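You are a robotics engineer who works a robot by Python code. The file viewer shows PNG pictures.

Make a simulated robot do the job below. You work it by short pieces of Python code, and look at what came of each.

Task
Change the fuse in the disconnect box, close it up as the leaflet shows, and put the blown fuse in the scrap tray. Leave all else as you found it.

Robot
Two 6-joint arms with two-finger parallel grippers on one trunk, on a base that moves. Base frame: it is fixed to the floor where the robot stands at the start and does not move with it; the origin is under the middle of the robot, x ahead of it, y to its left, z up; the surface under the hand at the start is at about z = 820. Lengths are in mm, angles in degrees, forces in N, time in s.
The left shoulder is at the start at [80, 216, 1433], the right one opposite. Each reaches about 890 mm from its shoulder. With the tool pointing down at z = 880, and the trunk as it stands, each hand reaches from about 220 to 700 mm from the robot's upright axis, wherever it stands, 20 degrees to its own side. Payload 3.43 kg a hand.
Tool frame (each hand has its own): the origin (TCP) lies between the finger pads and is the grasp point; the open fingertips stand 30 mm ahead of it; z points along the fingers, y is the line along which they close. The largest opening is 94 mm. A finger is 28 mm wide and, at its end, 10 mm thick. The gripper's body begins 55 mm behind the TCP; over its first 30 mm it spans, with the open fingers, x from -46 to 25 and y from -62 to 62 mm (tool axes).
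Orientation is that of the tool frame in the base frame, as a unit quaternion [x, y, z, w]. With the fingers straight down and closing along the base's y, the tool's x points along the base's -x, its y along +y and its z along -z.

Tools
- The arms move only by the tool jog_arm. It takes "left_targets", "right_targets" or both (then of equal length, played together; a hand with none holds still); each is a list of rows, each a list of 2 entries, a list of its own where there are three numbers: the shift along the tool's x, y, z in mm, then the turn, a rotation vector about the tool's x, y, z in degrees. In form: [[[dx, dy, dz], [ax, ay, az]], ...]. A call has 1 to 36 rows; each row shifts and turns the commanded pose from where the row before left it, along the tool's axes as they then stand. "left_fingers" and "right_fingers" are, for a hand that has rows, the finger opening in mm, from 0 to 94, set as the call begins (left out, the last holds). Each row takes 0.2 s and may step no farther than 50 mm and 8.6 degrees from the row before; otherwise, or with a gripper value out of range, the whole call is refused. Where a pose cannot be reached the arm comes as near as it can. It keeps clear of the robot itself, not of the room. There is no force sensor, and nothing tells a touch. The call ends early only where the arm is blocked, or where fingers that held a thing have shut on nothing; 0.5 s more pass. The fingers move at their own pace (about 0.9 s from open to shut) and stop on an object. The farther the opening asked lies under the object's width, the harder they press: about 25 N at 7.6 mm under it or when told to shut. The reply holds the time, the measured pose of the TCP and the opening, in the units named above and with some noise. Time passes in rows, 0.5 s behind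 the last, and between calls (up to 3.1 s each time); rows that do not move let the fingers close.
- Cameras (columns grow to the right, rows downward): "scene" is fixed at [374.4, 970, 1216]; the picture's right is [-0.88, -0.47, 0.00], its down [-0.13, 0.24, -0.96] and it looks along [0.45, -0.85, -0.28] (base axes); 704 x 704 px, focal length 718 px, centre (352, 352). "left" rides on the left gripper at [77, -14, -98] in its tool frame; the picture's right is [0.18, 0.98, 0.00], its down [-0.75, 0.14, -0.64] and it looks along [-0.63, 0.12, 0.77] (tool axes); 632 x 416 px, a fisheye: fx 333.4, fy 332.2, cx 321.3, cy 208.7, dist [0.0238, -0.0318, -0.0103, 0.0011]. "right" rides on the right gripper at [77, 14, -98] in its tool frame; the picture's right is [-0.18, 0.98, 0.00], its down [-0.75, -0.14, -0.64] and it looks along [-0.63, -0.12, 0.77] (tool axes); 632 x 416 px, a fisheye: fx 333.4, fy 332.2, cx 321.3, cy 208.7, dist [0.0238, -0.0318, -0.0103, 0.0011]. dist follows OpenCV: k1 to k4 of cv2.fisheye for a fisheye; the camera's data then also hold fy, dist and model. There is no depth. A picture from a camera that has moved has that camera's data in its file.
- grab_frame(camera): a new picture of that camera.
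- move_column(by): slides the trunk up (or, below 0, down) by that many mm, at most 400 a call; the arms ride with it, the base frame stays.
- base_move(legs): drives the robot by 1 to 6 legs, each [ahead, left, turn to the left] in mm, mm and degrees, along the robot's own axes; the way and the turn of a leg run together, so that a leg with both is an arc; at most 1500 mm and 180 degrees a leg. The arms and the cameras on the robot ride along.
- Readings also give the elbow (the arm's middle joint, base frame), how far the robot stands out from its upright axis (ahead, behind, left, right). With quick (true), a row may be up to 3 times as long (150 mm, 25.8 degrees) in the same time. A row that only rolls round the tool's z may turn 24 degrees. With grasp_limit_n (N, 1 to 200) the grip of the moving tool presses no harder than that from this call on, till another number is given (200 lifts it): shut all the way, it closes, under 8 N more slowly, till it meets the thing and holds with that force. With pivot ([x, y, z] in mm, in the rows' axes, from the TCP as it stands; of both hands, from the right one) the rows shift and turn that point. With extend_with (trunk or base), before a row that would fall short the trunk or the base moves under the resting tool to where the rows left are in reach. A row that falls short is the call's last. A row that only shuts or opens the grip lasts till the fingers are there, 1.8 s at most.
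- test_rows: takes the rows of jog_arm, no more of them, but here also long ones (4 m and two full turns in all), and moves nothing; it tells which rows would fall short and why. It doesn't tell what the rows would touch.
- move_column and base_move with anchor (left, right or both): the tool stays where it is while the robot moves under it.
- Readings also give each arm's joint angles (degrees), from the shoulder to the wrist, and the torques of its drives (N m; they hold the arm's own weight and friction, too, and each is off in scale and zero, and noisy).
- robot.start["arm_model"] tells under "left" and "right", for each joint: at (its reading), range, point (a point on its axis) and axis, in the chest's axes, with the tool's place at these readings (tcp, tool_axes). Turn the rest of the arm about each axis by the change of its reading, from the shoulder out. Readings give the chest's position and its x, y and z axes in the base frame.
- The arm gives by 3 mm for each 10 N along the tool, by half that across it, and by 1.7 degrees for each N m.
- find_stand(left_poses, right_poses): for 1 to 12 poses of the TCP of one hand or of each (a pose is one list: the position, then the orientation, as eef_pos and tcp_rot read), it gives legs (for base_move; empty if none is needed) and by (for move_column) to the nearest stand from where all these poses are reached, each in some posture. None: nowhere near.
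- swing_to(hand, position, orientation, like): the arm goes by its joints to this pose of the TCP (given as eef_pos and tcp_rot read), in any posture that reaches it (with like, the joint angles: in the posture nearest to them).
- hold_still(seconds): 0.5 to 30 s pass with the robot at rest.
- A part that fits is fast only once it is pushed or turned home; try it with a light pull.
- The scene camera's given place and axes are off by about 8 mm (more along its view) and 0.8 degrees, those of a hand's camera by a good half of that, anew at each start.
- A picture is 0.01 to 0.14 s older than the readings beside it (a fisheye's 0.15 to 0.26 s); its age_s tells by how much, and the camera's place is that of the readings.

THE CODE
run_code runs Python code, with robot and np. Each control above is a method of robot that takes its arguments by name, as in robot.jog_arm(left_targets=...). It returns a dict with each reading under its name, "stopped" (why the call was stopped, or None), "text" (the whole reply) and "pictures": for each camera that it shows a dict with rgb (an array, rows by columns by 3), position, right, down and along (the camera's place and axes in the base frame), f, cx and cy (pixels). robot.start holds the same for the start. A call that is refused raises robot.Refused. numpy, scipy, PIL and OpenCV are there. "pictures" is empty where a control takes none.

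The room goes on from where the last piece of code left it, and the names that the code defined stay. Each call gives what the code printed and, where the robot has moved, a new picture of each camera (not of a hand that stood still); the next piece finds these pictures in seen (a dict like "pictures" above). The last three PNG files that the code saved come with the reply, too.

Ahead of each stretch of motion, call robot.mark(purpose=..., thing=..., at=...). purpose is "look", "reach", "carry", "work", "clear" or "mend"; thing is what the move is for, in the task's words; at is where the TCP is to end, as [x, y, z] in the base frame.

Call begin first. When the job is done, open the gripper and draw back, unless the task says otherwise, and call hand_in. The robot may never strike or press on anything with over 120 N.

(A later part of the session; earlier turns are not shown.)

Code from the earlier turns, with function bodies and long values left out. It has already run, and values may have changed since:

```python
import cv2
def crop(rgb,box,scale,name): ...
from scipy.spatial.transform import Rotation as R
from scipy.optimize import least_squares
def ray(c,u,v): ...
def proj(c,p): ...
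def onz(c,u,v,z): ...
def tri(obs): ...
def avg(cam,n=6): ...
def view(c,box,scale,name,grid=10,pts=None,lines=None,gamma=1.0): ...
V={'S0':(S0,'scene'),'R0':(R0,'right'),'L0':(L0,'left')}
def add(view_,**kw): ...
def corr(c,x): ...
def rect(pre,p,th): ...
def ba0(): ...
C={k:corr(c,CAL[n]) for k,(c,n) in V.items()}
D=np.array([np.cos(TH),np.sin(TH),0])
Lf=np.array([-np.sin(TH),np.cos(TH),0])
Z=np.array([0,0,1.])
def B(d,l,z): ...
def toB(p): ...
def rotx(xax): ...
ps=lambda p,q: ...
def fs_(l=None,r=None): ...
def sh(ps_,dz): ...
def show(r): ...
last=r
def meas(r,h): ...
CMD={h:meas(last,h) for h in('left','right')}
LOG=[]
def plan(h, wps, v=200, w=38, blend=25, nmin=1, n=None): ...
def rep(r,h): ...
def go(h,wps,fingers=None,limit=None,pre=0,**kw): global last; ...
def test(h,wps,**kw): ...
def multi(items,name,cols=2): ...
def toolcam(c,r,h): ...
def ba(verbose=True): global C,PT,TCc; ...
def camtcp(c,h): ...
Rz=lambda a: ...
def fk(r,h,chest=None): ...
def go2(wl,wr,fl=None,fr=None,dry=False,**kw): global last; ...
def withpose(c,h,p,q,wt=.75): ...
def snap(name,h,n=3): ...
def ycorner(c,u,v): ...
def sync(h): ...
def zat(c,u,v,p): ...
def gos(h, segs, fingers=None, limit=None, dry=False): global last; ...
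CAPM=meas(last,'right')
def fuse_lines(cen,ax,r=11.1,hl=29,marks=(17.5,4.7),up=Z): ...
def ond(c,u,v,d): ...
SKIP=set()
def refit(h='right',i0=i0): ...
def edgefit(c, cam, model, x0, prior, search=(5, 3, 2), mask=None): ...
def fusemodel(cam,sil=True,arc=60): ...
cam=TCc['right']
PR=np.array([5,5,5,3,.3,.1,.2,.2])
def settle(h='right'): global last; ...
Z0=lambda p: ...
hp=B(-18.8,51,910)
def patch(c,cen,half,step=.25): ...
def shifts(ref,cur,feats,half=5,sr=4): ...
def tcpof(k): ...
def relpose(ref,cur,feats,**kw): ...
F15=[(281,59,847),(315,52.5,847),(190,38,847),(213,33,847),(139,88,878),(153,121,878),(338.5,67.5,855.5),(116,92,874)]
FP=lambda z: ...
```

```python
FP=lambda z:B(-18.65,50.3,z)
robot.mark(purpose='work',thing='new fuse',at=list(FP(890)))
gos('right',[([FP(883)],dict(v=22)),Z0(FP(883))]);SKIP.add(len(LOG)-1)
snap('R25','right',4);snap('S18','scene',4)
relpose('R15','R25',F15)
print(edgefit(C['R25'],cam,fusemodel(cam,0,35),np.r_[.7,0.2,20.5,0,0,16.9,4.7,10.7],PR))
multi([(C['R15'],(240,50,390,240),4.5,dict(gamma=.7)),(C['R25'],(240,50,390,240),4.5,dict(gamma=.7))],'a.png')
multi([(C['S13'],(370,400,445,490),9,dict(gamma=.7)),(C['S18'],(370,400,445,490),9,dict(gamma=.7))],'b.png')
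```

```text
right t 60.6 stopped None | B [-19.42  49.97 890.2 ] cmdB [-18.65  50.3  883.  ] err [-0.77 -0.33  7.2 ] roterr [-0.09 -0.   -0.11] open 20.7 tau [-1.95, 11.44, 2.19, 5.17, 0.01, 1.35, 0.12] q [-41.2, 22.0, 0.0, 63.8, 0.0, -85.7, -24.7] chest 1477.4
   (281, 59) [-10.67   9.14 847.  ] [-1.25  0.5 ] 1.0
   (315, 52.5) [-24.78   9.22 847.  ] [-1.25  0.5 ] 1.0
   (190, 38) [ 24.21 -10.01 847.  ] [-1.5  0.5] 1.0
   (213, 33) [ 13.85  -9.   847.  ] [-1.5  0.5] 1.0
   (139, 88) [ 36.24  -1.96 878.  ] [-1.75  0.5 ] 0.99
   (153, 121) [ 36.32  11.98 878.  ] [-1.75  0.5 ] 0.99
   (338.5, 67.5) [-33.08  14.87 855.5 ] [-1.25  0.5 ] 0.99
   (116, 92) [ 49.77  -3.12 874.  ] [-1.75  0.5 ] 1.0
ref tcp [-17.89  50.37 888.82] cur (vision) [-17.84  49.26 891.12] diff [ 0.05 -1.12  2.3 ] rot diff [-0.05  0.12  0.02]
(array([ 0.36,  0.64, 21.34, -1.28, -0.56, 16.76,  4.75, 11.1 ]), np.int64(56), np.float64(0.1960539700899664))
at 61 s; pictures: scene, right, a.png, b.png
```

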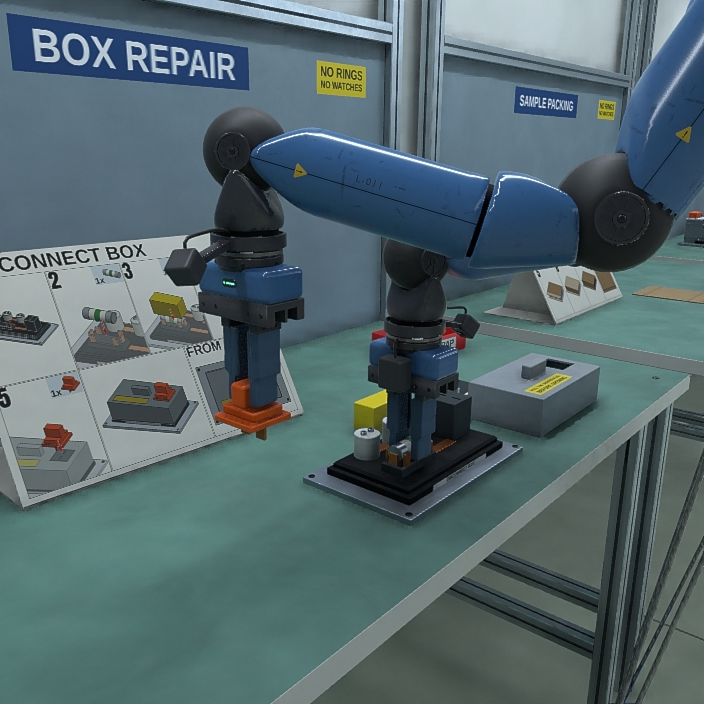

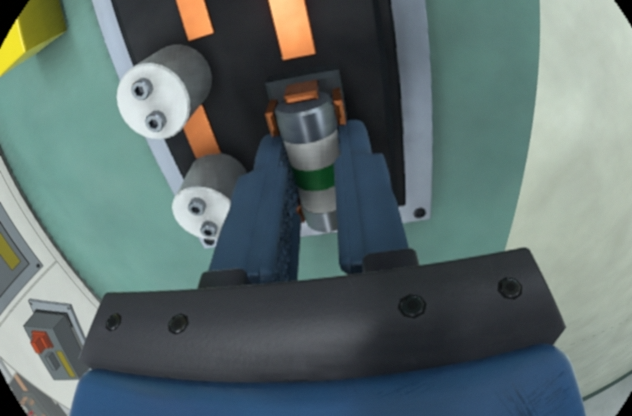

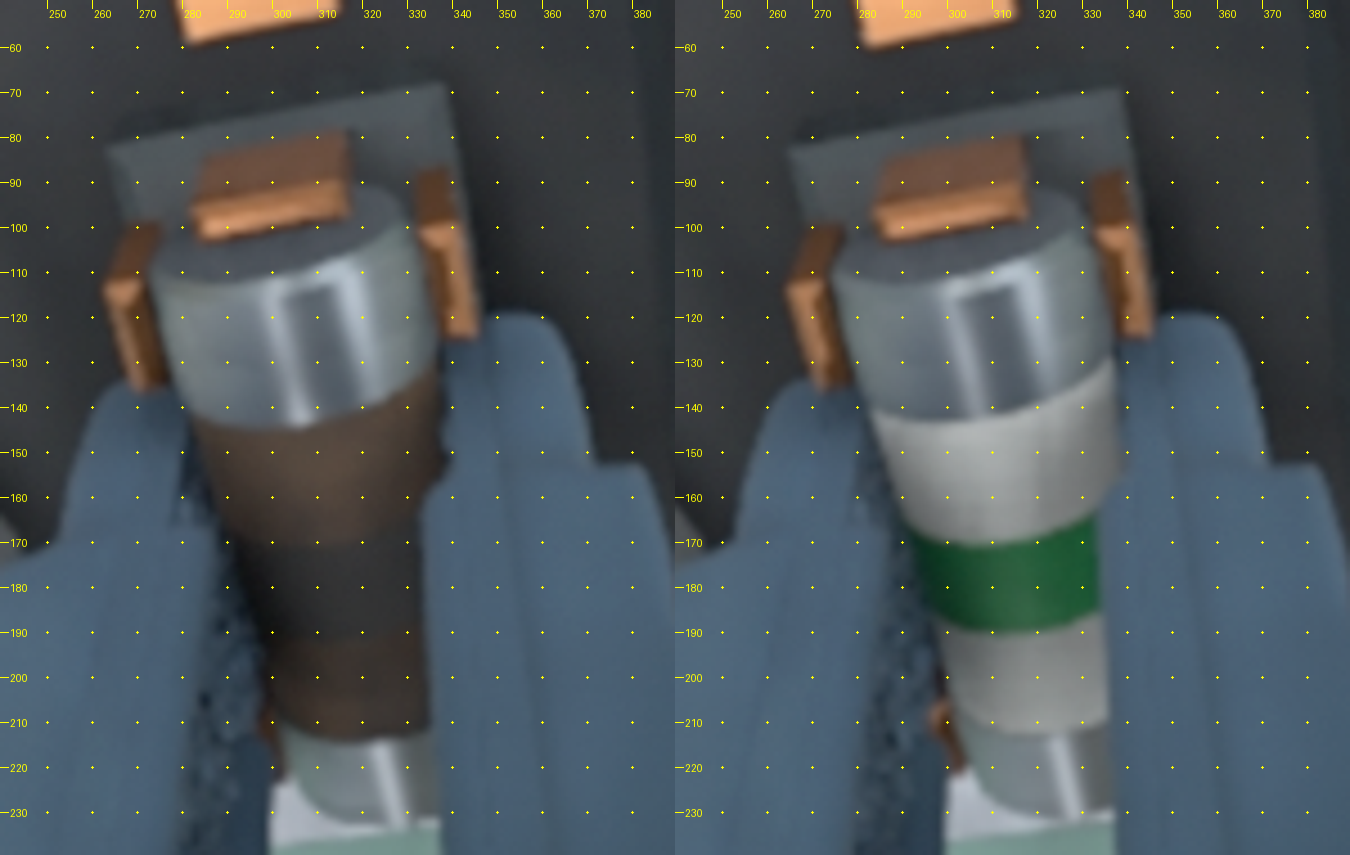

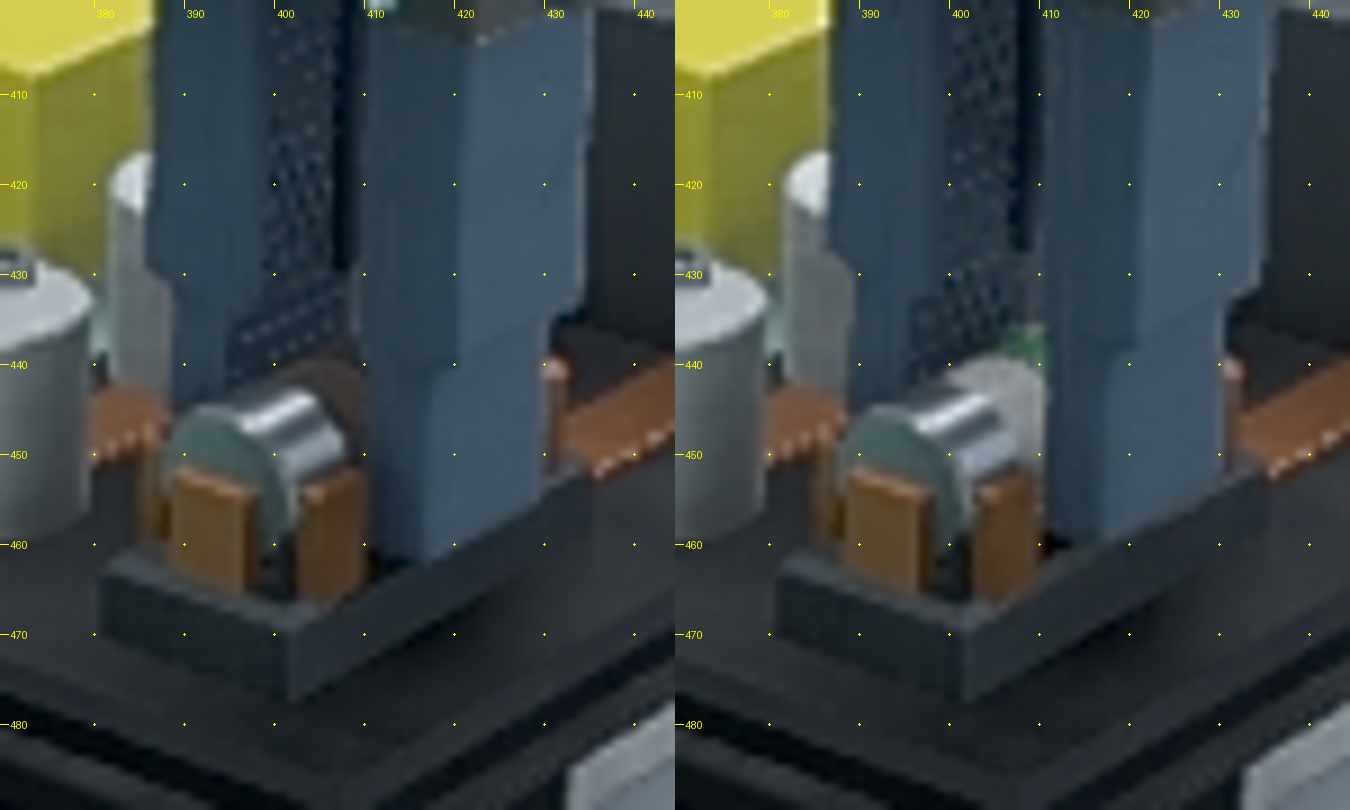

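```python
def imshift(a,b,box,sr=4):
    k=8;A=np.sqrt(C[a]['rgb'].astype(np.float32));Bm=np.sqrt(C[b]['rgb'].astype(np.float32));x0,y0,x1,y1=box
    up=lambda I:cv2.resize(I[y0-sr:y1+sr,x0-sr:x1+sr],None,fx=k,fy=k,interpolation=cv2.INTER_CUBIC)
    m=cv2.matchTemplate(up(Bm),up(A)[sr*k:-sr*k,sr*k:-sr*k],cv2.TM_CCOEFF_NORMED);j,i=np.unravel_index(m.argmax(),m.shape)
    return np.array([i,j])/k-sr,round(float(m.max()),2)
print('pressed vs old',imshift('S13','S18',(391,444,405,451)))
robot.mark(purpose='work',thing='new fuse',at=list(FP(893)))
gos('right',[([FP(893.2)],dict(v=22)),Z0(FP(893.2))]);SKIP.add(len(LOG)-1)
snap('R26','right',4);snap('S19','scene',4)
relpose('R15','R26',F15)
print('pulled vs pressed',imshift('S18','S19',(391,441,407,451)),'hand',imshift('S18','S19',(375,345,455,390)))
multi([(C['R25'],(240,50,390,240),4.5,dict(gamma=.7)),(C['R26'],(240,50,390,240),4.5,dict(gamma=.7))],'a.png')
```

```text
pressed vs old (array([0., 0.]), 1.0)
right t 61.7 stopped None | B [-19.32  49.99 890.2 ] cmdB [-18.65  50.3  893.2 ] err [-0.67 -0.31 -3.  ] roterr [-0.09 -0.   -0.11] open 20.7 tau [-1.42, 19.6, 1.68, 11.26, -0.26, 0.2, 0.2] q [-41.3, 21.4, 0.0, 65.0, 0.0, -86.3, -24.7] chest 1476.6
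   (281, 59) [-10.67   9.14 847.  ] [-1.25  0.5 ] 1.0
   (315, 52.5) [-24.78   9.22 847.  ] [-1.25  0.5 ] 1.0
   (190, 38) [ 24.21 -10.01 847.  ] [-1.5  0.5] 1.0
   (213, 33) [ 13.85  -9.   847.  ] [-1.5  0.5] 1.0
   (139, 88) [ 36.24  -1.96 878.  ] [-1.5  0.5] 0.99
   (153, 121) [ 36.32  11.98 878.  ] [-1.75  0.25] 0.99
   (338.5, 67.5) [-33.08  14.87 855.5 ] [-1.25  0.5 ] 0.99
   (116, 92) [ 49.77  -3.12 874.  ] [-1.75  0.5 ] 1.0
ref tcp [-17.89  50.37 888.82] cur (vision) [-17.78  49.31 891.02] diff [ 0.11 -1.06  2.2 ] rot diff [-0.08  0.12  0.04]
pulled vs pressed (array([0., 0.]), 1.0) hand (array([-0.12,  0.  ]), 0.99)
at 62 s; pictures: scene, a.png
```

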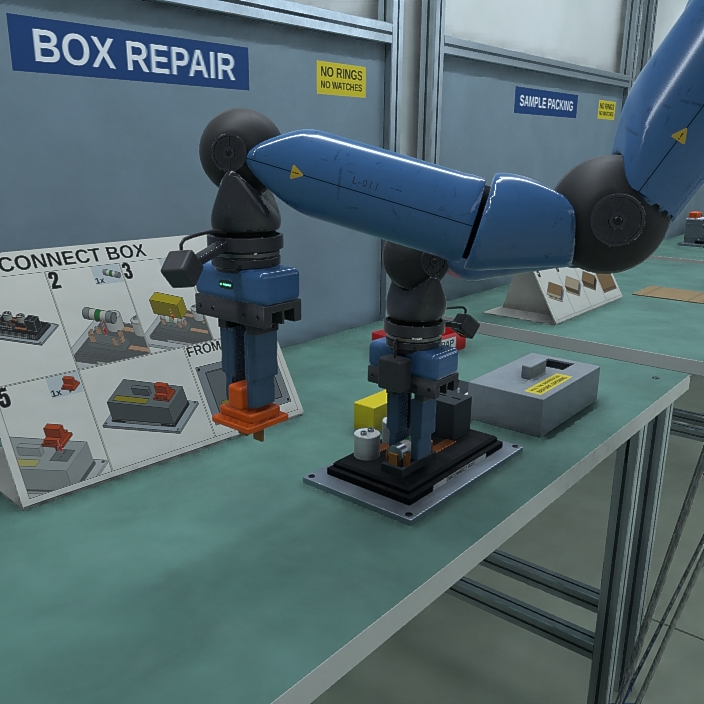

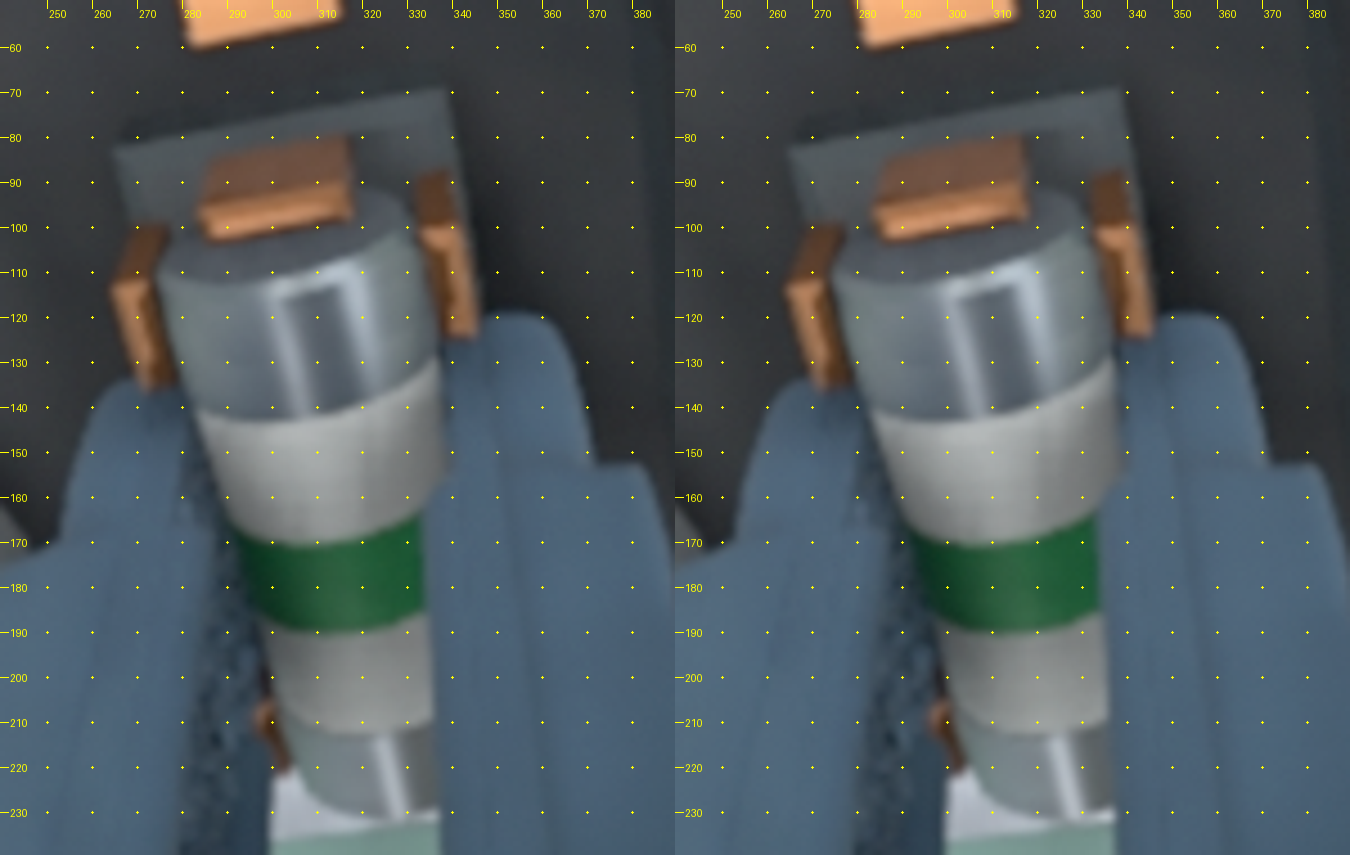

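```python
robot.mark(purpose='clear',thing='new fuse',at=list(FP(935)))
go('right',None,fingers=45)
robot.mark(purpose='reach',thing='yellow fuse cap',at=list(B(127.6,-84,868.3)))
cp=B(127.6,-84.2,898)
gos('right',[([FP(940),B(115,-72,940),B(127.6,-84.2,920),cp],dict(v=170,blend=20)),Z0(cp)])
snap('R27','right',4);snap('S20','scene',4)
print(imshift('S11','S20',(391,444,405,451)),imshift('S11','S20',(419,431,429,440)))
print([toB(onz(C['R12'],*q,860)) for q in[(241,101),(352,80),(373,246),(294,256.5)]])
view(C['R27'],(200,20,420,260),4,'a.png',grid=20,pts=[onz(C['R12'],*q,860) for q in[(241,101),(352,80),(373,246),(294,256.5)]])
multi([(C['S11'],(370,400,445,490),9,dict(gamma=.7)),(C['S20'],(370,400,445,490),9,dict(gamma=.7))],'b.png')
FC=[(241,101,860),(352,80,860),(294,256.5,860),(432,47,827.5),(413,30,826.5)]
relpose('R12','R27',FC,half=3)
```

```text
right t 62.7 stopped None | B [-19.23  50.01 894.3 ] cmdB [-18.65  50.3  893.2 ] err [-0.58 -0.29  1.1 ] roterr [-0.09 -0.   -0.11] open 44.7 tau [-1.78, 16.85, 2.03, 8.25, -0.07, 0.17, 0.12] q [-41.3, 21.5, 0.0, 65.3, 0.0, -86.6, -24.6] chest 1477.3
right t 65.3 stopped None | B [127.14 -84.91 897.8 ] cmdB [127.6 -84.2 898. ] err [-0.46 -0.71 -0.2 ] roterr [-0.09 -0.   -0.11] open 44.7 tau [-2.0, 15.68, 2.01, 9.24, -0.17, 0.1, 0.15] q [-17.1, 17.8, 0.0, 71.6, 0.0, -89.2, -48.8] chest 1477.2
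(array([0., 0.]), 0.99) (array([0.25, 0.  ]), 0.69)
[array([ 145.79, -121.35,  860.  ]), array([ 109.17, -121.3 ,  860.  ]), array([109.77, -45.21, 860.  ]), array([146.21, -44.78, 860.  ])]
   (241, 101) [ 145.79 -121.35  860.  ] [-0.5  -2.25] 0.99
   (352, 80) [ 109.17 -121.3   860.  ] [-0.25 -1.25] 0.98
   (294, 256.5) [146.21 -44.78 860.  ] [-0.25 -3.25] 0.97
   (432, 47) [  73.48 -120.71  827.5 ] [ 0.  -2.5] 0.98
   (413, 30) [  80.65 -128.45  826.5 ] [ 0.25 -2.25] 0.99
ref tcp [128.09 -83.31 867.99] cur (vision) [127.47 -82.67 898.98] diff [-0.62  0.63 30.99] rot diff [ 0.04 -0.    0.01]
at 65 s; pictures: scene, right, a.png, b.png
```

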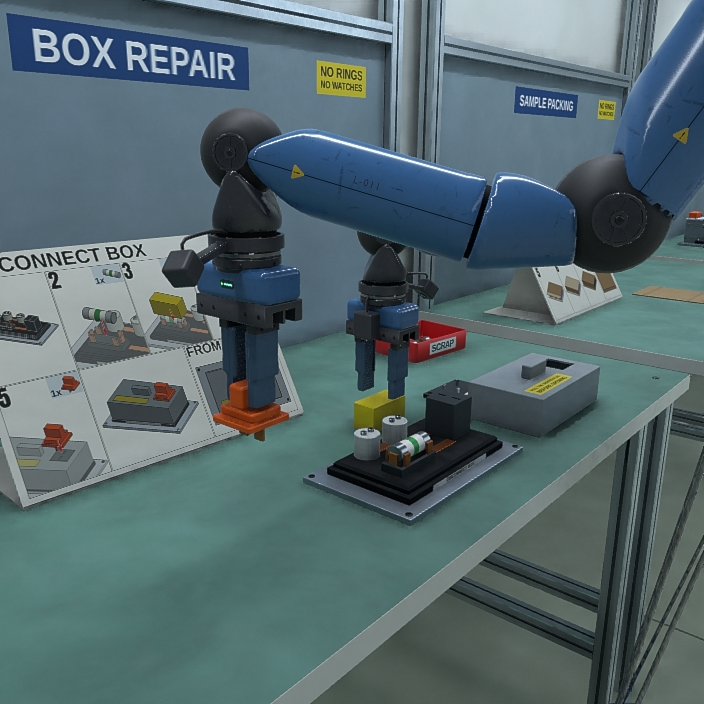

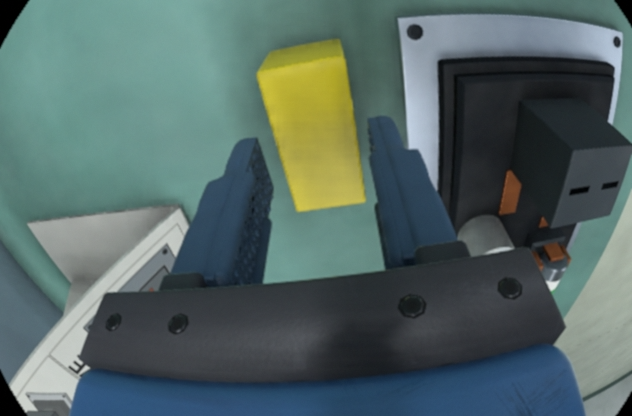

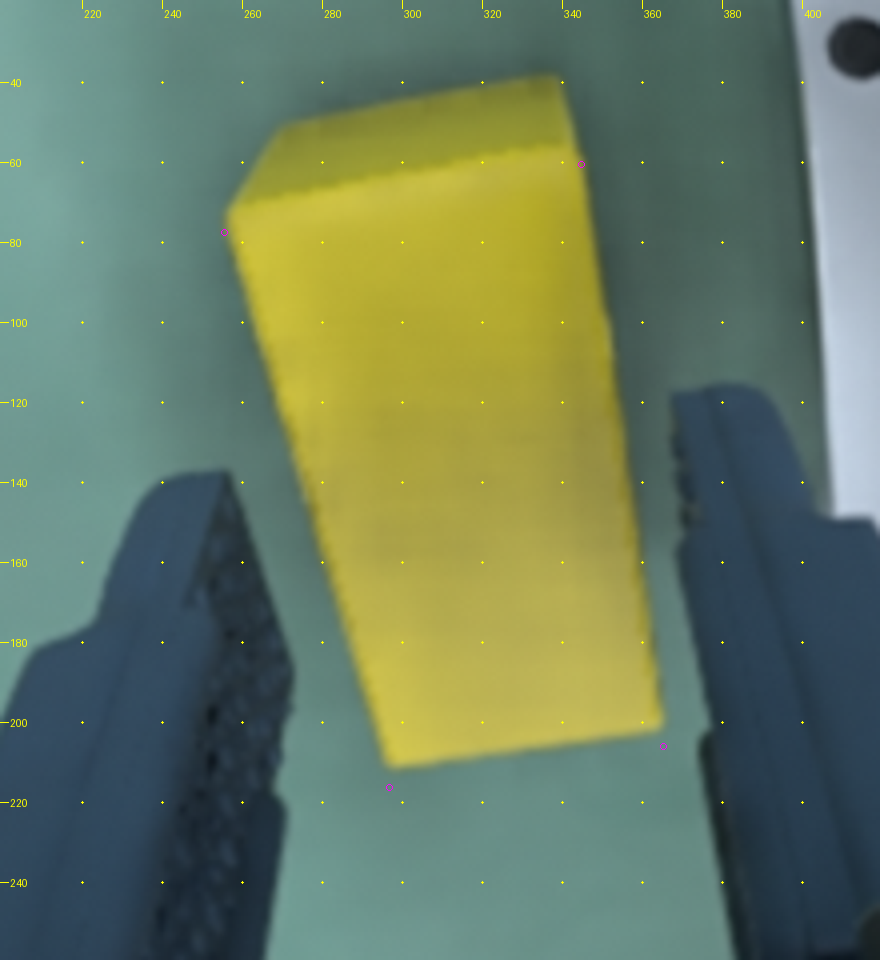

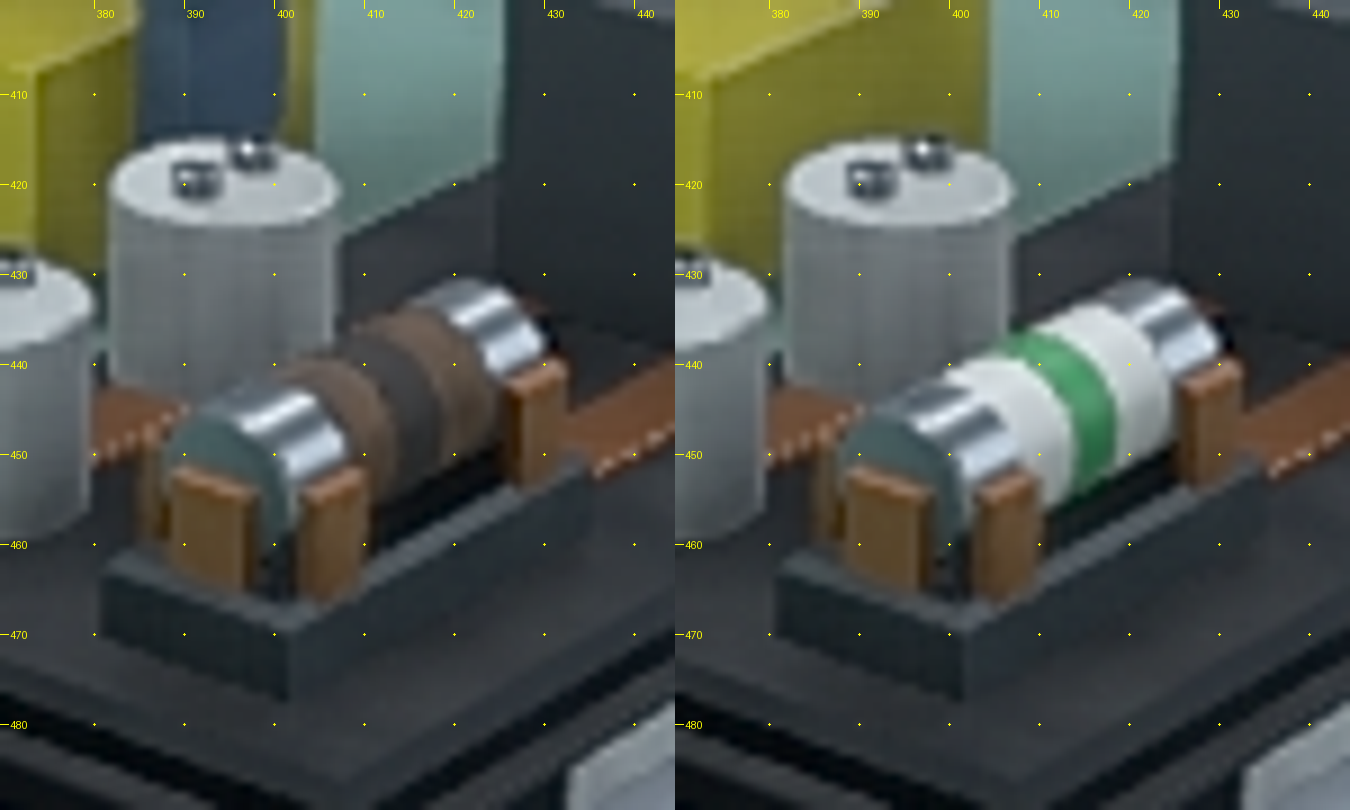

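```python
gp=B(128.1,-85.2,867)
gos('right',[([gp],dict(v=55))])
go('right',None,fingers=0)
snap('R28','right',4)
def capmodel(x):
    Rm=R.from_rotvec(np.radians(x[3:6]));P=[];Tn=[];a,b,hh=38,18.4,39.5
    def e(p0,p1,ts):
        p0=np.array(p0,float);p1=np.array(p1,float)
        for t in ts:P.append(p0+t*(p1-p0));Tn.append((p1-p0)/np.linalg.norm(p1-p0))
    t9=np.linspace(.1,.9,12)
    e([a,-b,0],[a,b,0],t9);e([-a,-b,0],[-a,b,0],t9*.9);e([a,-b,hh],[a,b,hh],t9)
    for sg in(1,-1):e([a,sg*b,0],[a,sg*b,hh],t9);e([a,sg*b,0],[a-10,sg*b,0],t9[::2])
    e([-a,-b,0],[-a+15,-b,0],t9[::2])
    return Rm.apply(P)+x[:3],Rm.apply(Tn)
for k in('R9','R10','R11','R12','R28'):print(k,edgefit(C[k],cam,capmodel,np.r_[0,0,8.5,0,0,0.],np.array([3,3,3,1,1,1.])))
multi([(C['R11'],(200,30,420,280),3,{'grid':20}),(C['R28'],(200,30,420,280),3,{'grid':20})],'a.png')
```

```text
right t 66.4 stopped None | B [127.24 -85.4  867.5 ] cmdB [128.1 -85.2 867. ] err [-0.86 -0.2   0.5 ] roterr [-0.23  0.17 -0.11] open 44.7 tau [-1.89, 16.82, 2.1, 8.84, -0.05, 0.17, 0.2] q [-17.0, 18.7, 0.0, 64.6, 0.0, -83.2, -48.9] chest 1477.2
right t 67.6 stopped None | B [127.29 -85.59 867.3 ] cmdB [128.1 -85.2 867. ] err [-0.81 -0.39  0.3 ] roterr [-0.23  0.17 -0.11] open 36.5 tau [-1.62, 16.74, 1.87, 8.42, -0.09, 0.12, 0.17] q [-17.0, 18.8, 0.0, 64.5, 0.0, -83.2, -49.0] chest 1477.2
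R9 (array([-0.44,  0.5 ,  6.83, -0.08,  0.21, -0.44]), np.int64(78), np.float64(0.11915384183188293))
R10 (array([-0.56,  0.51,  7.05,  0.16,  0.32, -0.37]), np.int64(78), np.float64(0.10412580352084132))
R11 (array([-0.62,  0.32,  7.25, -0.18, -0.3 , -0.4 ]), np.int64(78), np.float64(0.2014733431849554))
R12 (array([-0.12,  0.4 ,  8.12, -0.31, -0.37, -0.42]), np.int64(78), np.float64(0.20432546751806846))
R28 (array([-1.29,  0.34,  7.55,  0.  , -0.58, -0.41]), np.int64(78), np.float64(0.22036212556708637))
at 68 s; pictures: scene, right, a.png
```

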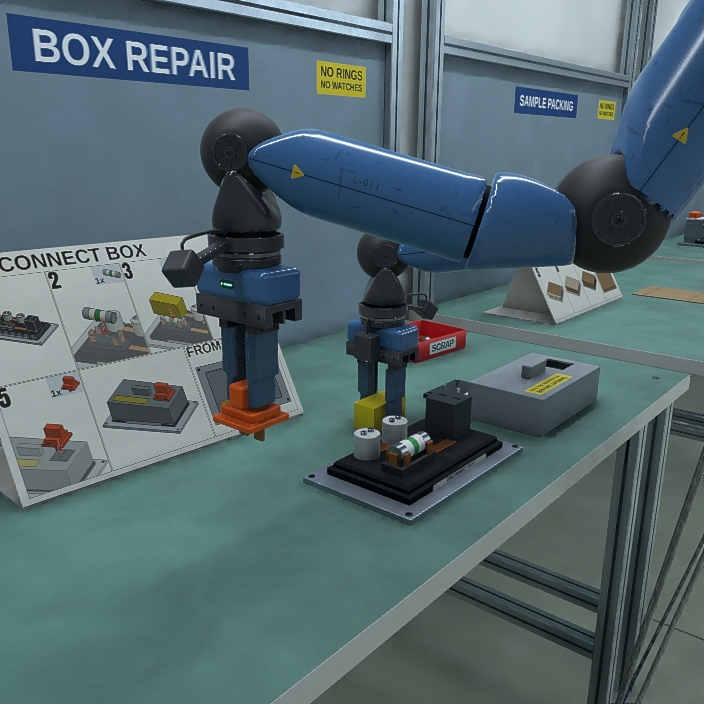

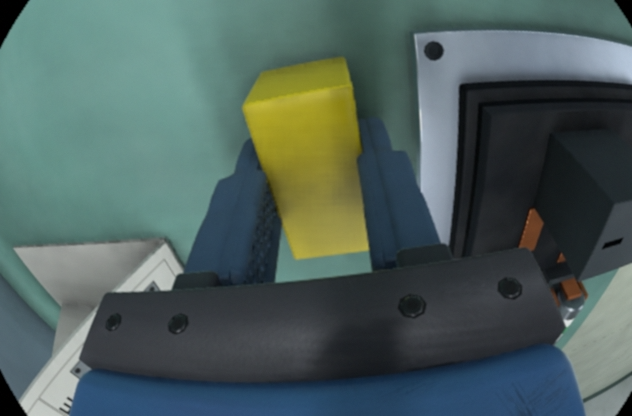

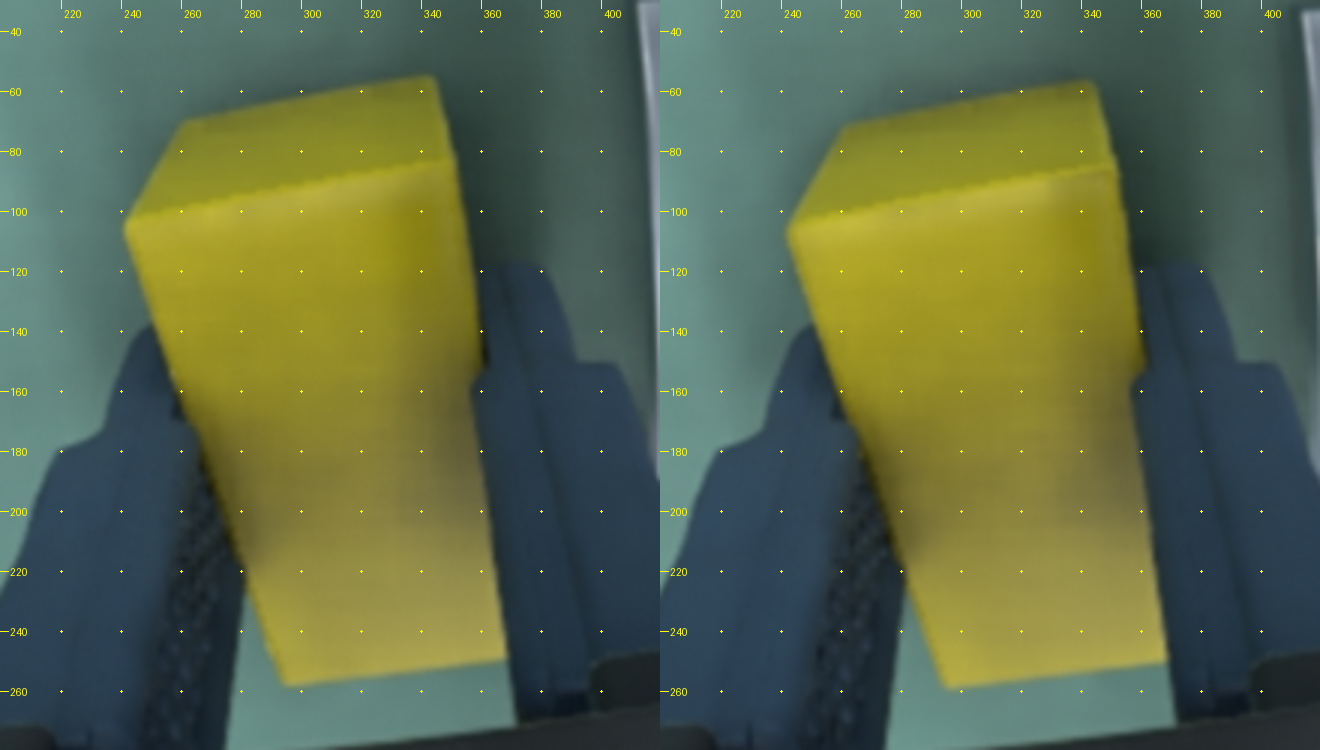

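```python
refit()
robot.mark(purpose='carry',thing='yellow fuse cap',at=list(B(-18.4,49.3,893)))
hp=B(-18.4,49.3,925)
print(np.degrees((CMD['right'][1]*CAPM[1].inv()).as_rotvec()))
gos('right',[([B(128.1,-85.2,925),B(110,-65,953),B(-18.4,49.3,953),hp],dict(v=150,blend=20)),Z0(hp)])
snap('R29','right',4)
F9=[(282,60,847),(315,53.5,847),(191,40,847),(214,35,847),(143,89,878),(157,121,878),(120,95,874)]
dv=relpose('R9','R29',F9)
print(edgefit(C['R29'],cam,capmodel,np.r_[0,0,8.5,0,0,0.],np.array([3,3,3,1,1,1.])))
```

```text
refit [-0.02 -0.1   0.18 -0.02  0.03 -0.02] rms [0.72 0.78 0.64 0.06 0.07 0.06]
[-0.01  0.12  0.09]
right t 70.3 stopped None | B [-19.39  47.42 927.1 ] cmdB [-18.4  49.3 925. ] err [-0.99 -1.88  2.1 ] roterr [-0.21  0.14 -0.09] open 36.5 tau [-1.23, 16.47, 1.88, 9.38, -0.07, 0.01, 0.18] q [-41.2, 20.7, 0.0, 72.2, 0.0, -92.9, -24.7] chest 1477.3
   (282, 60) [-11.38   9.59 847.  ] [ 0.5  -1.25] 0.8
   (315, 53.5) [-25.58   9.57 847.  ] [ 0.   -1.25] 0.78
   (191, 40) [ 24.89  -9.72 847.  ] [ 0.75 -1.5 ] 0.99
   (214, 35) [ 14.16  -8.71 847.  ] [ 0.5 -1.5] 0.99
   (143, 89) [ 36.72  -1.29 878.  ] [ 0.75 -1.5 ] 0.96
   (157, 121) [ 36.58  12.84 878.  ] [ 0.75 -1.5 ] 0.95
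   (120, 95) [ 50.93  -1.6  874.  ] [1.75 0.25] 0.87
ref tcp [-19.11  49.17 893.6 ] cur (vision) [-19.39  49.19 925.94] diff [-0.27  0.02 32.34] rot diff [-0.2   0.28 -0.05]
(array([-1.19,  0.48,  7.22,  0.04,  0.06, -0.37]), np.int64(78), np.float64(0.1151453022561745))
at 70 s; pictures: scene, right
```

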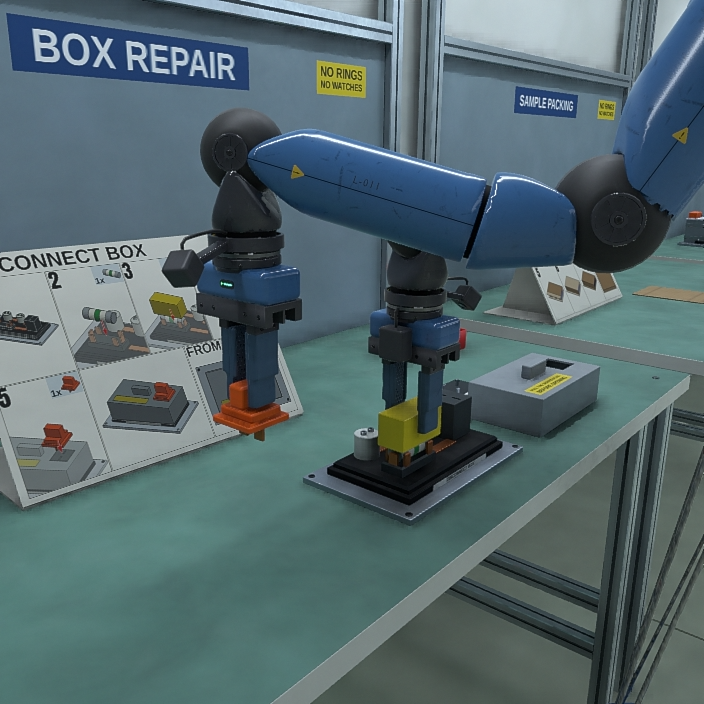

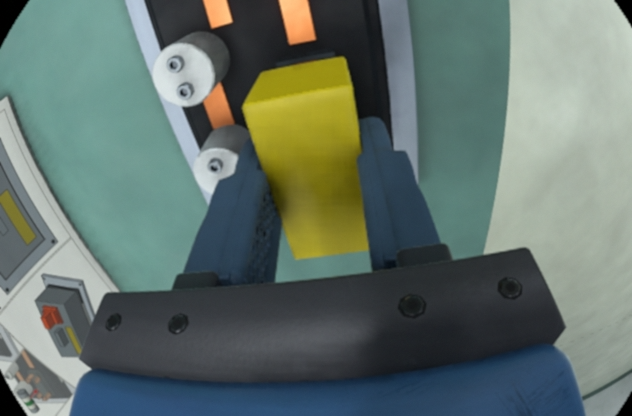

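```python
CP=lambda z:B(-17.85,48.95,z)
gos('right',[([CP(922),CP(898)],dict(v=35,blend=1))])
if last['right_eef_pos'][2]<901.5:
    robot.mark(purpose='work',thing='yellow fuse cap',at=list(CP(893.5)))
    gos('right',[([CP(885.5)],dict(v=22)),Z0(CP(885.5))]);SKIP.add(len(LOG)-1)
snap('R30','right',4);snap('S21','scene',4)
relpose('R9','R30',F9)
print(edgefit(C['R30'],cam,capmodel,np.r_[0,0,8.5,0,0,0.],np.array([3,3,3,1,1,1.])))
print(imshift('S9','S21',(392,468,412,483)),imshift('S9','S21',(392,440,410,452)))
multi([(C['S9'],(360,400,450,490),8,dict(gamma=.7)),(C['S21'],(360,400,450,490),8,dict(gamma=.7))],'b.png')
```

```text
right t 71.6 stopped None | B [-19.39  48.85 898.6 ] cmdB [-17.85  48.95 898.  ] err [-1.54 -0.1   0.6 ] roterr [-0.21  0.14 -0.09] open 36.5 tau [-1.7, 17.86, 1.53, 9.66, -0.12, 0.14, 0.22] q [-41.1, 21.2, 0.0, 66.6, 0.0, -87.8, -24.8] chest 1477.2
right t 72.7 stopped None | B [-18.51  49.04 893.9 ] cmdB [-17.85  48.95 885.5 ] err [-0.66  0.09  8.4 ] roterr [-0.21  0.14 -0.09] open 36.5 tau [-2.14, 11.77, 1.93, 5.65, 0.08, 1.12, 0.22] q [-41.1, 21.8, 0.0, 64.5, 0.0, -86.3, -24.8] chest 1478.6
   (282, 60) [-11.38   9.59 847.  ] [0.25 0.5 ] 1.0
   (315, 53.5) [-25.58   9.57 847.  ] [0.  0.5] 1.0
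   (191, 40) [ 24.89  -9.72 847.  ] [0.25 0.25] 1.0
   (214, 35) [ 14.16  -8.71 847.  ] [0.25 0.25] 1.0
   (143, 89) [ 36.72  -1.29 878.  ] [0.5  0.25] 0.99
   (157, 121) [ 36.58  12.84 878.  ] [0.5 0.5] 0.99
   (120, 95) [ 50.93  -1.6  874.  ] [0.75 0.5 ] 1.0
ref tcp [-19.11  49.17 893.6 ] cur (vision) [-18.55  48.75 892.88] diff [ 0.57 -0.42 -0.73] rot diff [-0.2   0.27 -0.01]
(array([-1.12,  0.5 ,  7.09, -0.  , -0.04, -0.43]), np.int64(78), np.float64(0.18253086309308997))
(array([0.12, 0.  ]), 0.99) (array([0.12, 0.12]), 0.96)
at 73 s; pictures: scene, right, b.png
```

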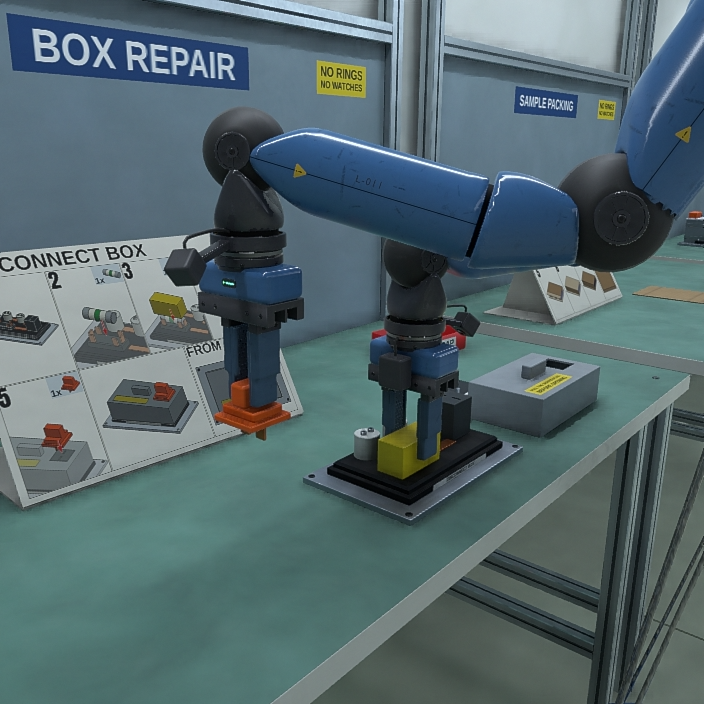

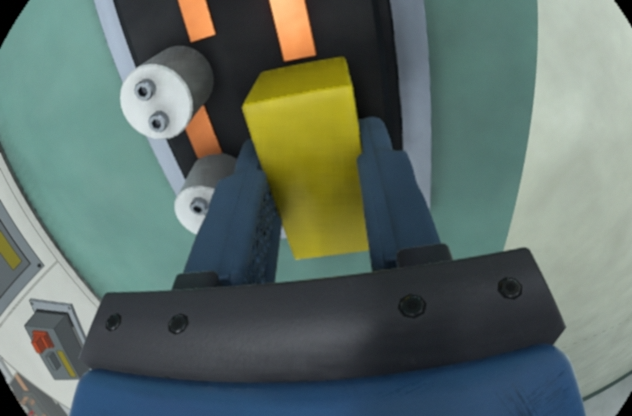

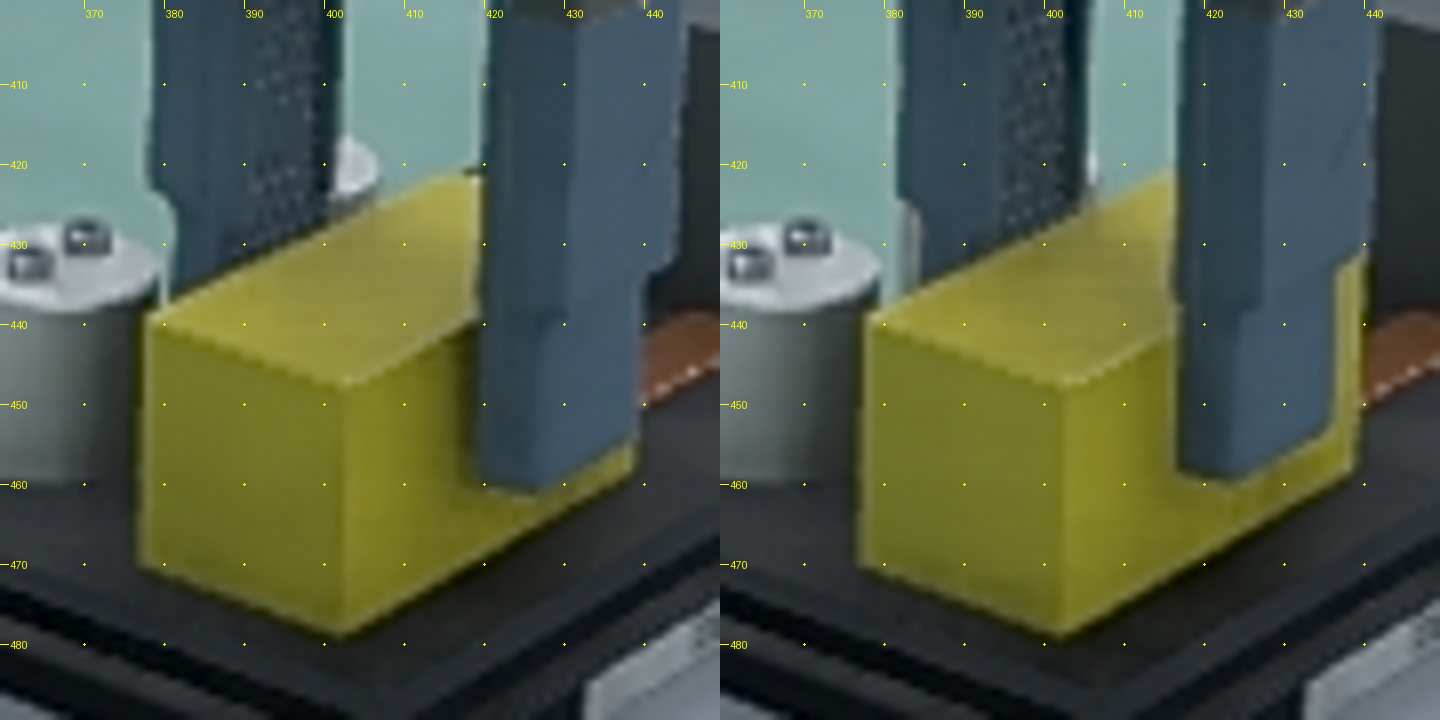

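```python
robot.mark(purpose='work',thing='yellow fuse cap',at=list(CP(895)))
gos('right',[([CP(895.3)],dict(v=22)),Z0(CP(895.3))]);SKIP.add(len(LOG)-1)
snap('R31','right',4);snap('S22','scene',4)
print(imshift('S21','S22',(392,468,412,483)),imshift('S21','S22',(392,440,410,452)),imshift('R30','R31',(120,60,200,140)))
```

```text
right t 74.0 stopped None | B [-18.2  49.  898.5] cmdB [-17.85  48.95 895.3 ] err [-0.35  0.05  3.2 ] roterr [-0.05  0.13 -0.09] open 36.5 tau [-1.52, 17.34, 2.29, 8.94, 0.02, 0.06, 0.15] q [-41.1, 21.3, 0.0, 66.1, 0.0, -87.4, -24.8] chest 1477.8
(array([-0.12, -3.38]), 0.95) (array([ 0. , -3.5]), 0.91) (array([ 2.62, -3.75]), 0.99)
at 74 s; pictures: scene, right
```

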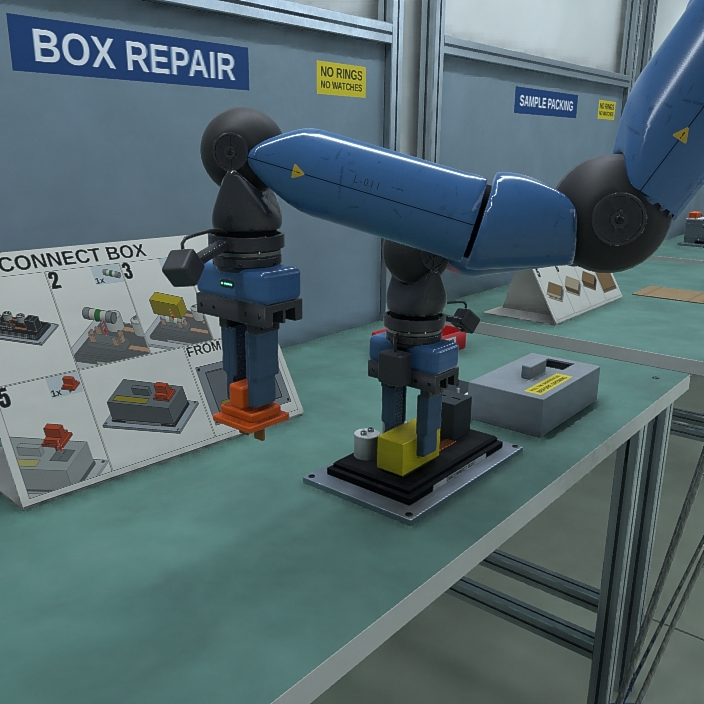

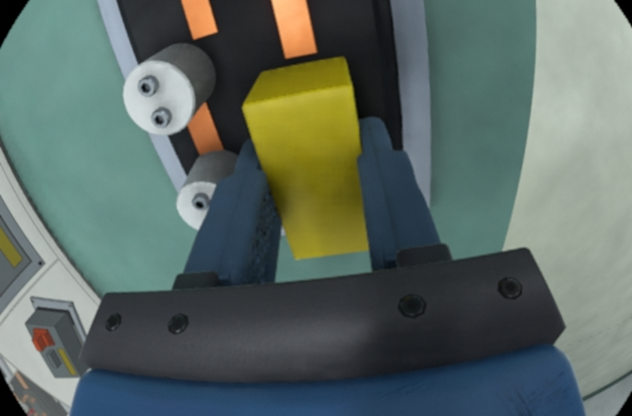

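```python
for l in LOG[-12:]:print(l[2]['clock'],toB(l[1]['right'][0])[2].round(1),l[2]['right_eef_pos'][2],l[2]['left_eef_pos'],l[2]['chest position'],l[2]['chest axes'][2])
robot.mark(purpose='mend',thing='yellow fuse cap',at=list(CP(893.5)))
gos('right',[([CP(916)],dict(v=45))])
off=last['right_eef_pos'][2]-916
gos('right',[([CP(897)],dict(v=45)),([CP(893.9-off-8.5)],dict(v=22)),Z0(CP(893.9-off-8.5))]);SKIP.add(len(LOG)-1)
snap('R32','right',4);snap('S23','scene',4)
print(imshift('S9','S23',(392,468,412,483)),imshift('S9','S23',(392,440,410,452)))
for k in('S18','S19','S21','S22','S23'):print(k,imshift('S20',k,(205,110,280,200),6))
```

```text
58.2 910.2 910.8 [774.1, 424.7, 999.9] [271.4, 42.6, 1477.2] [0.0004, -0.0001, 1.0]
59.4 899.2 899.2 [774.0, 424.9, 999.9] [271.2, 43.0, 1477.1] [0.0003, 0.0001, 1.0]
60.6 883.2 890.2 [772.5, 423.6, 1002.4] [269.0, 40.7, 1477.4] [-0.0013, -0.001, 1.0]
61.7 893.4 890.2 [773.4, 425.4, 1001.1] [273.0, 43.6, 1476.6] [0.0009, 0.0005, 1.0]
62.7 893.4 894.3 [773.8, 424.8, 1001.4] [271.7, 42.5, 1477.3] [0.0003, 0.0001, 1.0]
65.3 898.2 897.8 [773.7, 424.9, 1001.5] [271.5, 42.6, 1477.2] [0.0002, 0.0001, 1.0]
66.4 867.2 867.5 [773.9, 425.0, 1001.4] [271.9, 42.7, 1477.2] [0.0004, 0.0002, 1.0]
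67.6 867.2 867.3 [773.9, 424.9, 1001.4] [271.8, 42.6, 1477.2] [0.0003, 0.0001, 1.0]
70.3 925.0 927.1 [774.0, 424.8, 1001.4] [271.9, 42.4, 1477.3] [0.0004, 0.0, 1.0]
71.6 898.0 898.6 [773.8, 424.9, 1001.4] [271.8, 42.6, 1477.2] [0.0003, 0.0002, 1.0]
72.7 885.5 893.9 [771.5, 423.4, 1002.0] [268.6, 41.5, 1478.6] [-0.0011, -0.0009, 1.0]
74.0 895.3 898.5 [773.1, 425.2, 1002.9] [270.0, 43.3, 1477.8] [0.0, -0.0001, 1.0]
right t 75.1 stopped None | B [-18.81  49.49 917.3 ] cmdB [-17.85  48.95 916.  ] err [-0.96  0.54  1.3 ] roterr [-0.21  0.14 -0.09] open 36.5 tau [-2.19, 16.75, 2.25, 8.76, -0.12, 0.03, 0.12] q [-41.1, 20.8, 0.0, 70.4, 0.0, -91.2, -24.8] chest 1477.7
right t 77.2 stopped None | B [-19.09  47.89 893.4 ] cmdB [-17.85  48.95 884.1 ] err [-1.24 -1.06  9.3 ] roterr [-0.21  0.14 -0.09] open 36.5 tau [-2.05, 10.66, 2.16, 4.63, 0.1, 1.37, 0.2] q [-41.1, 21.9, 0.0, 64.3, 0.0, -86.3, -24.8] chest 1478.6
(array([0.12, 0.  ]), 0.99) (array([0.12, 0.12]), 0.96)
S18 (array([ 2.62, -1.12]), 0.99)
S19 (array([-1.12,  0.12]), 0.99)
S21 (array([ 2.25, -1.  ]), 0.99)
S22 (array([ 0.12, -0.62]), 0.99)
S23 (array([ 2.88, -1.25]), 0.99)
at 77 s; pictures: scene, right
```

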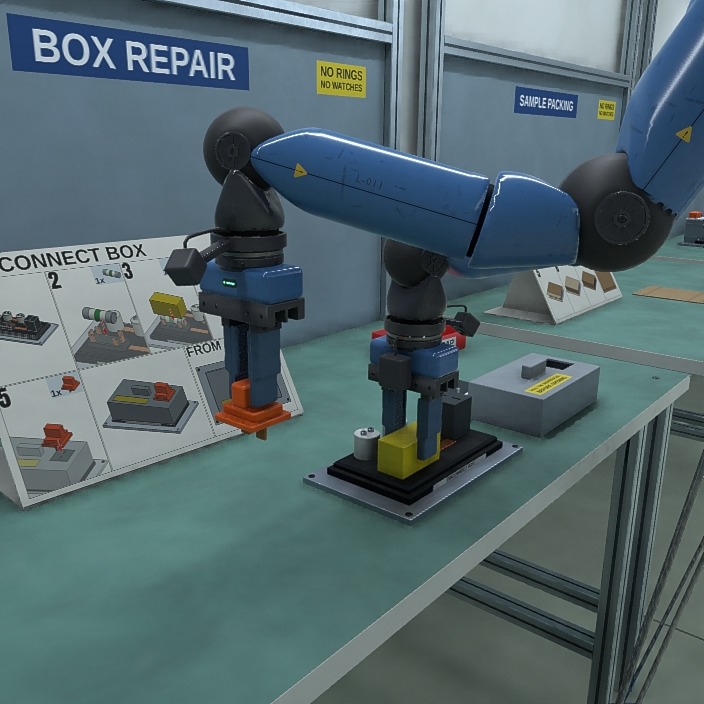

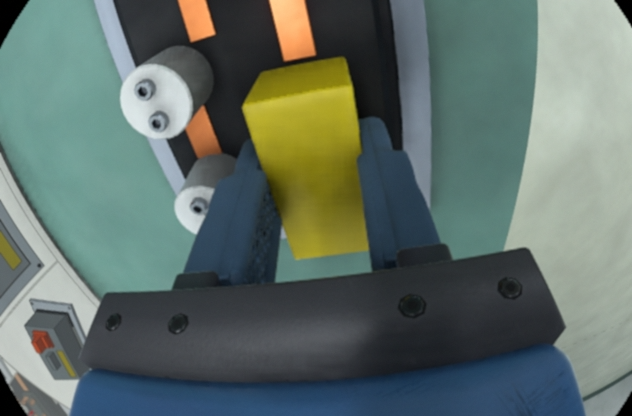

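```python
robot.mark(purpose='work',thing='yellow fuse cap',at=list(CP(893.5)))
gos('right',[([CP(892.3)],dict(v=12)),Z0(CP(892.3))]);SKIP.add(len(LOG)-1)
snap('R33','right',4);snap('S24','scene',4)
print(imshift('S23','S24',(392,468,412,483)),imshift('S23','S24',(392,440,410,452)),imshift('R32','R33',(120,60,200,140)),'gauge',imshift('S20','S24',(205,110,280,200),6),last['chest axes'][2])
```

```text
right t 78.5 stopped None | B [-19.09  47.89 893.5 ] cmdB [-17.85  48.95 892.3 ] err [-1.24 -1.06  1.2 ] roterr [-0.12  0.22 -0.09] open 36.5 tau [-0.75, 18.92, 1.68, 9.35, -0.33, 0.72, 0.17] q [-41.1, 21.5, 0.0, 65.1, 0.1, -86.6, -24.8] chest 1478.7
(array([0., 0.]), 1.0) (array([0., 0.]), 1.0) (array([0., 0.]), 1.0) gauge (array([ 0.25, -0.62]), 0.99) [-0.0001, -0.0001, 1.0]
at 79 s; pictures: scene
```

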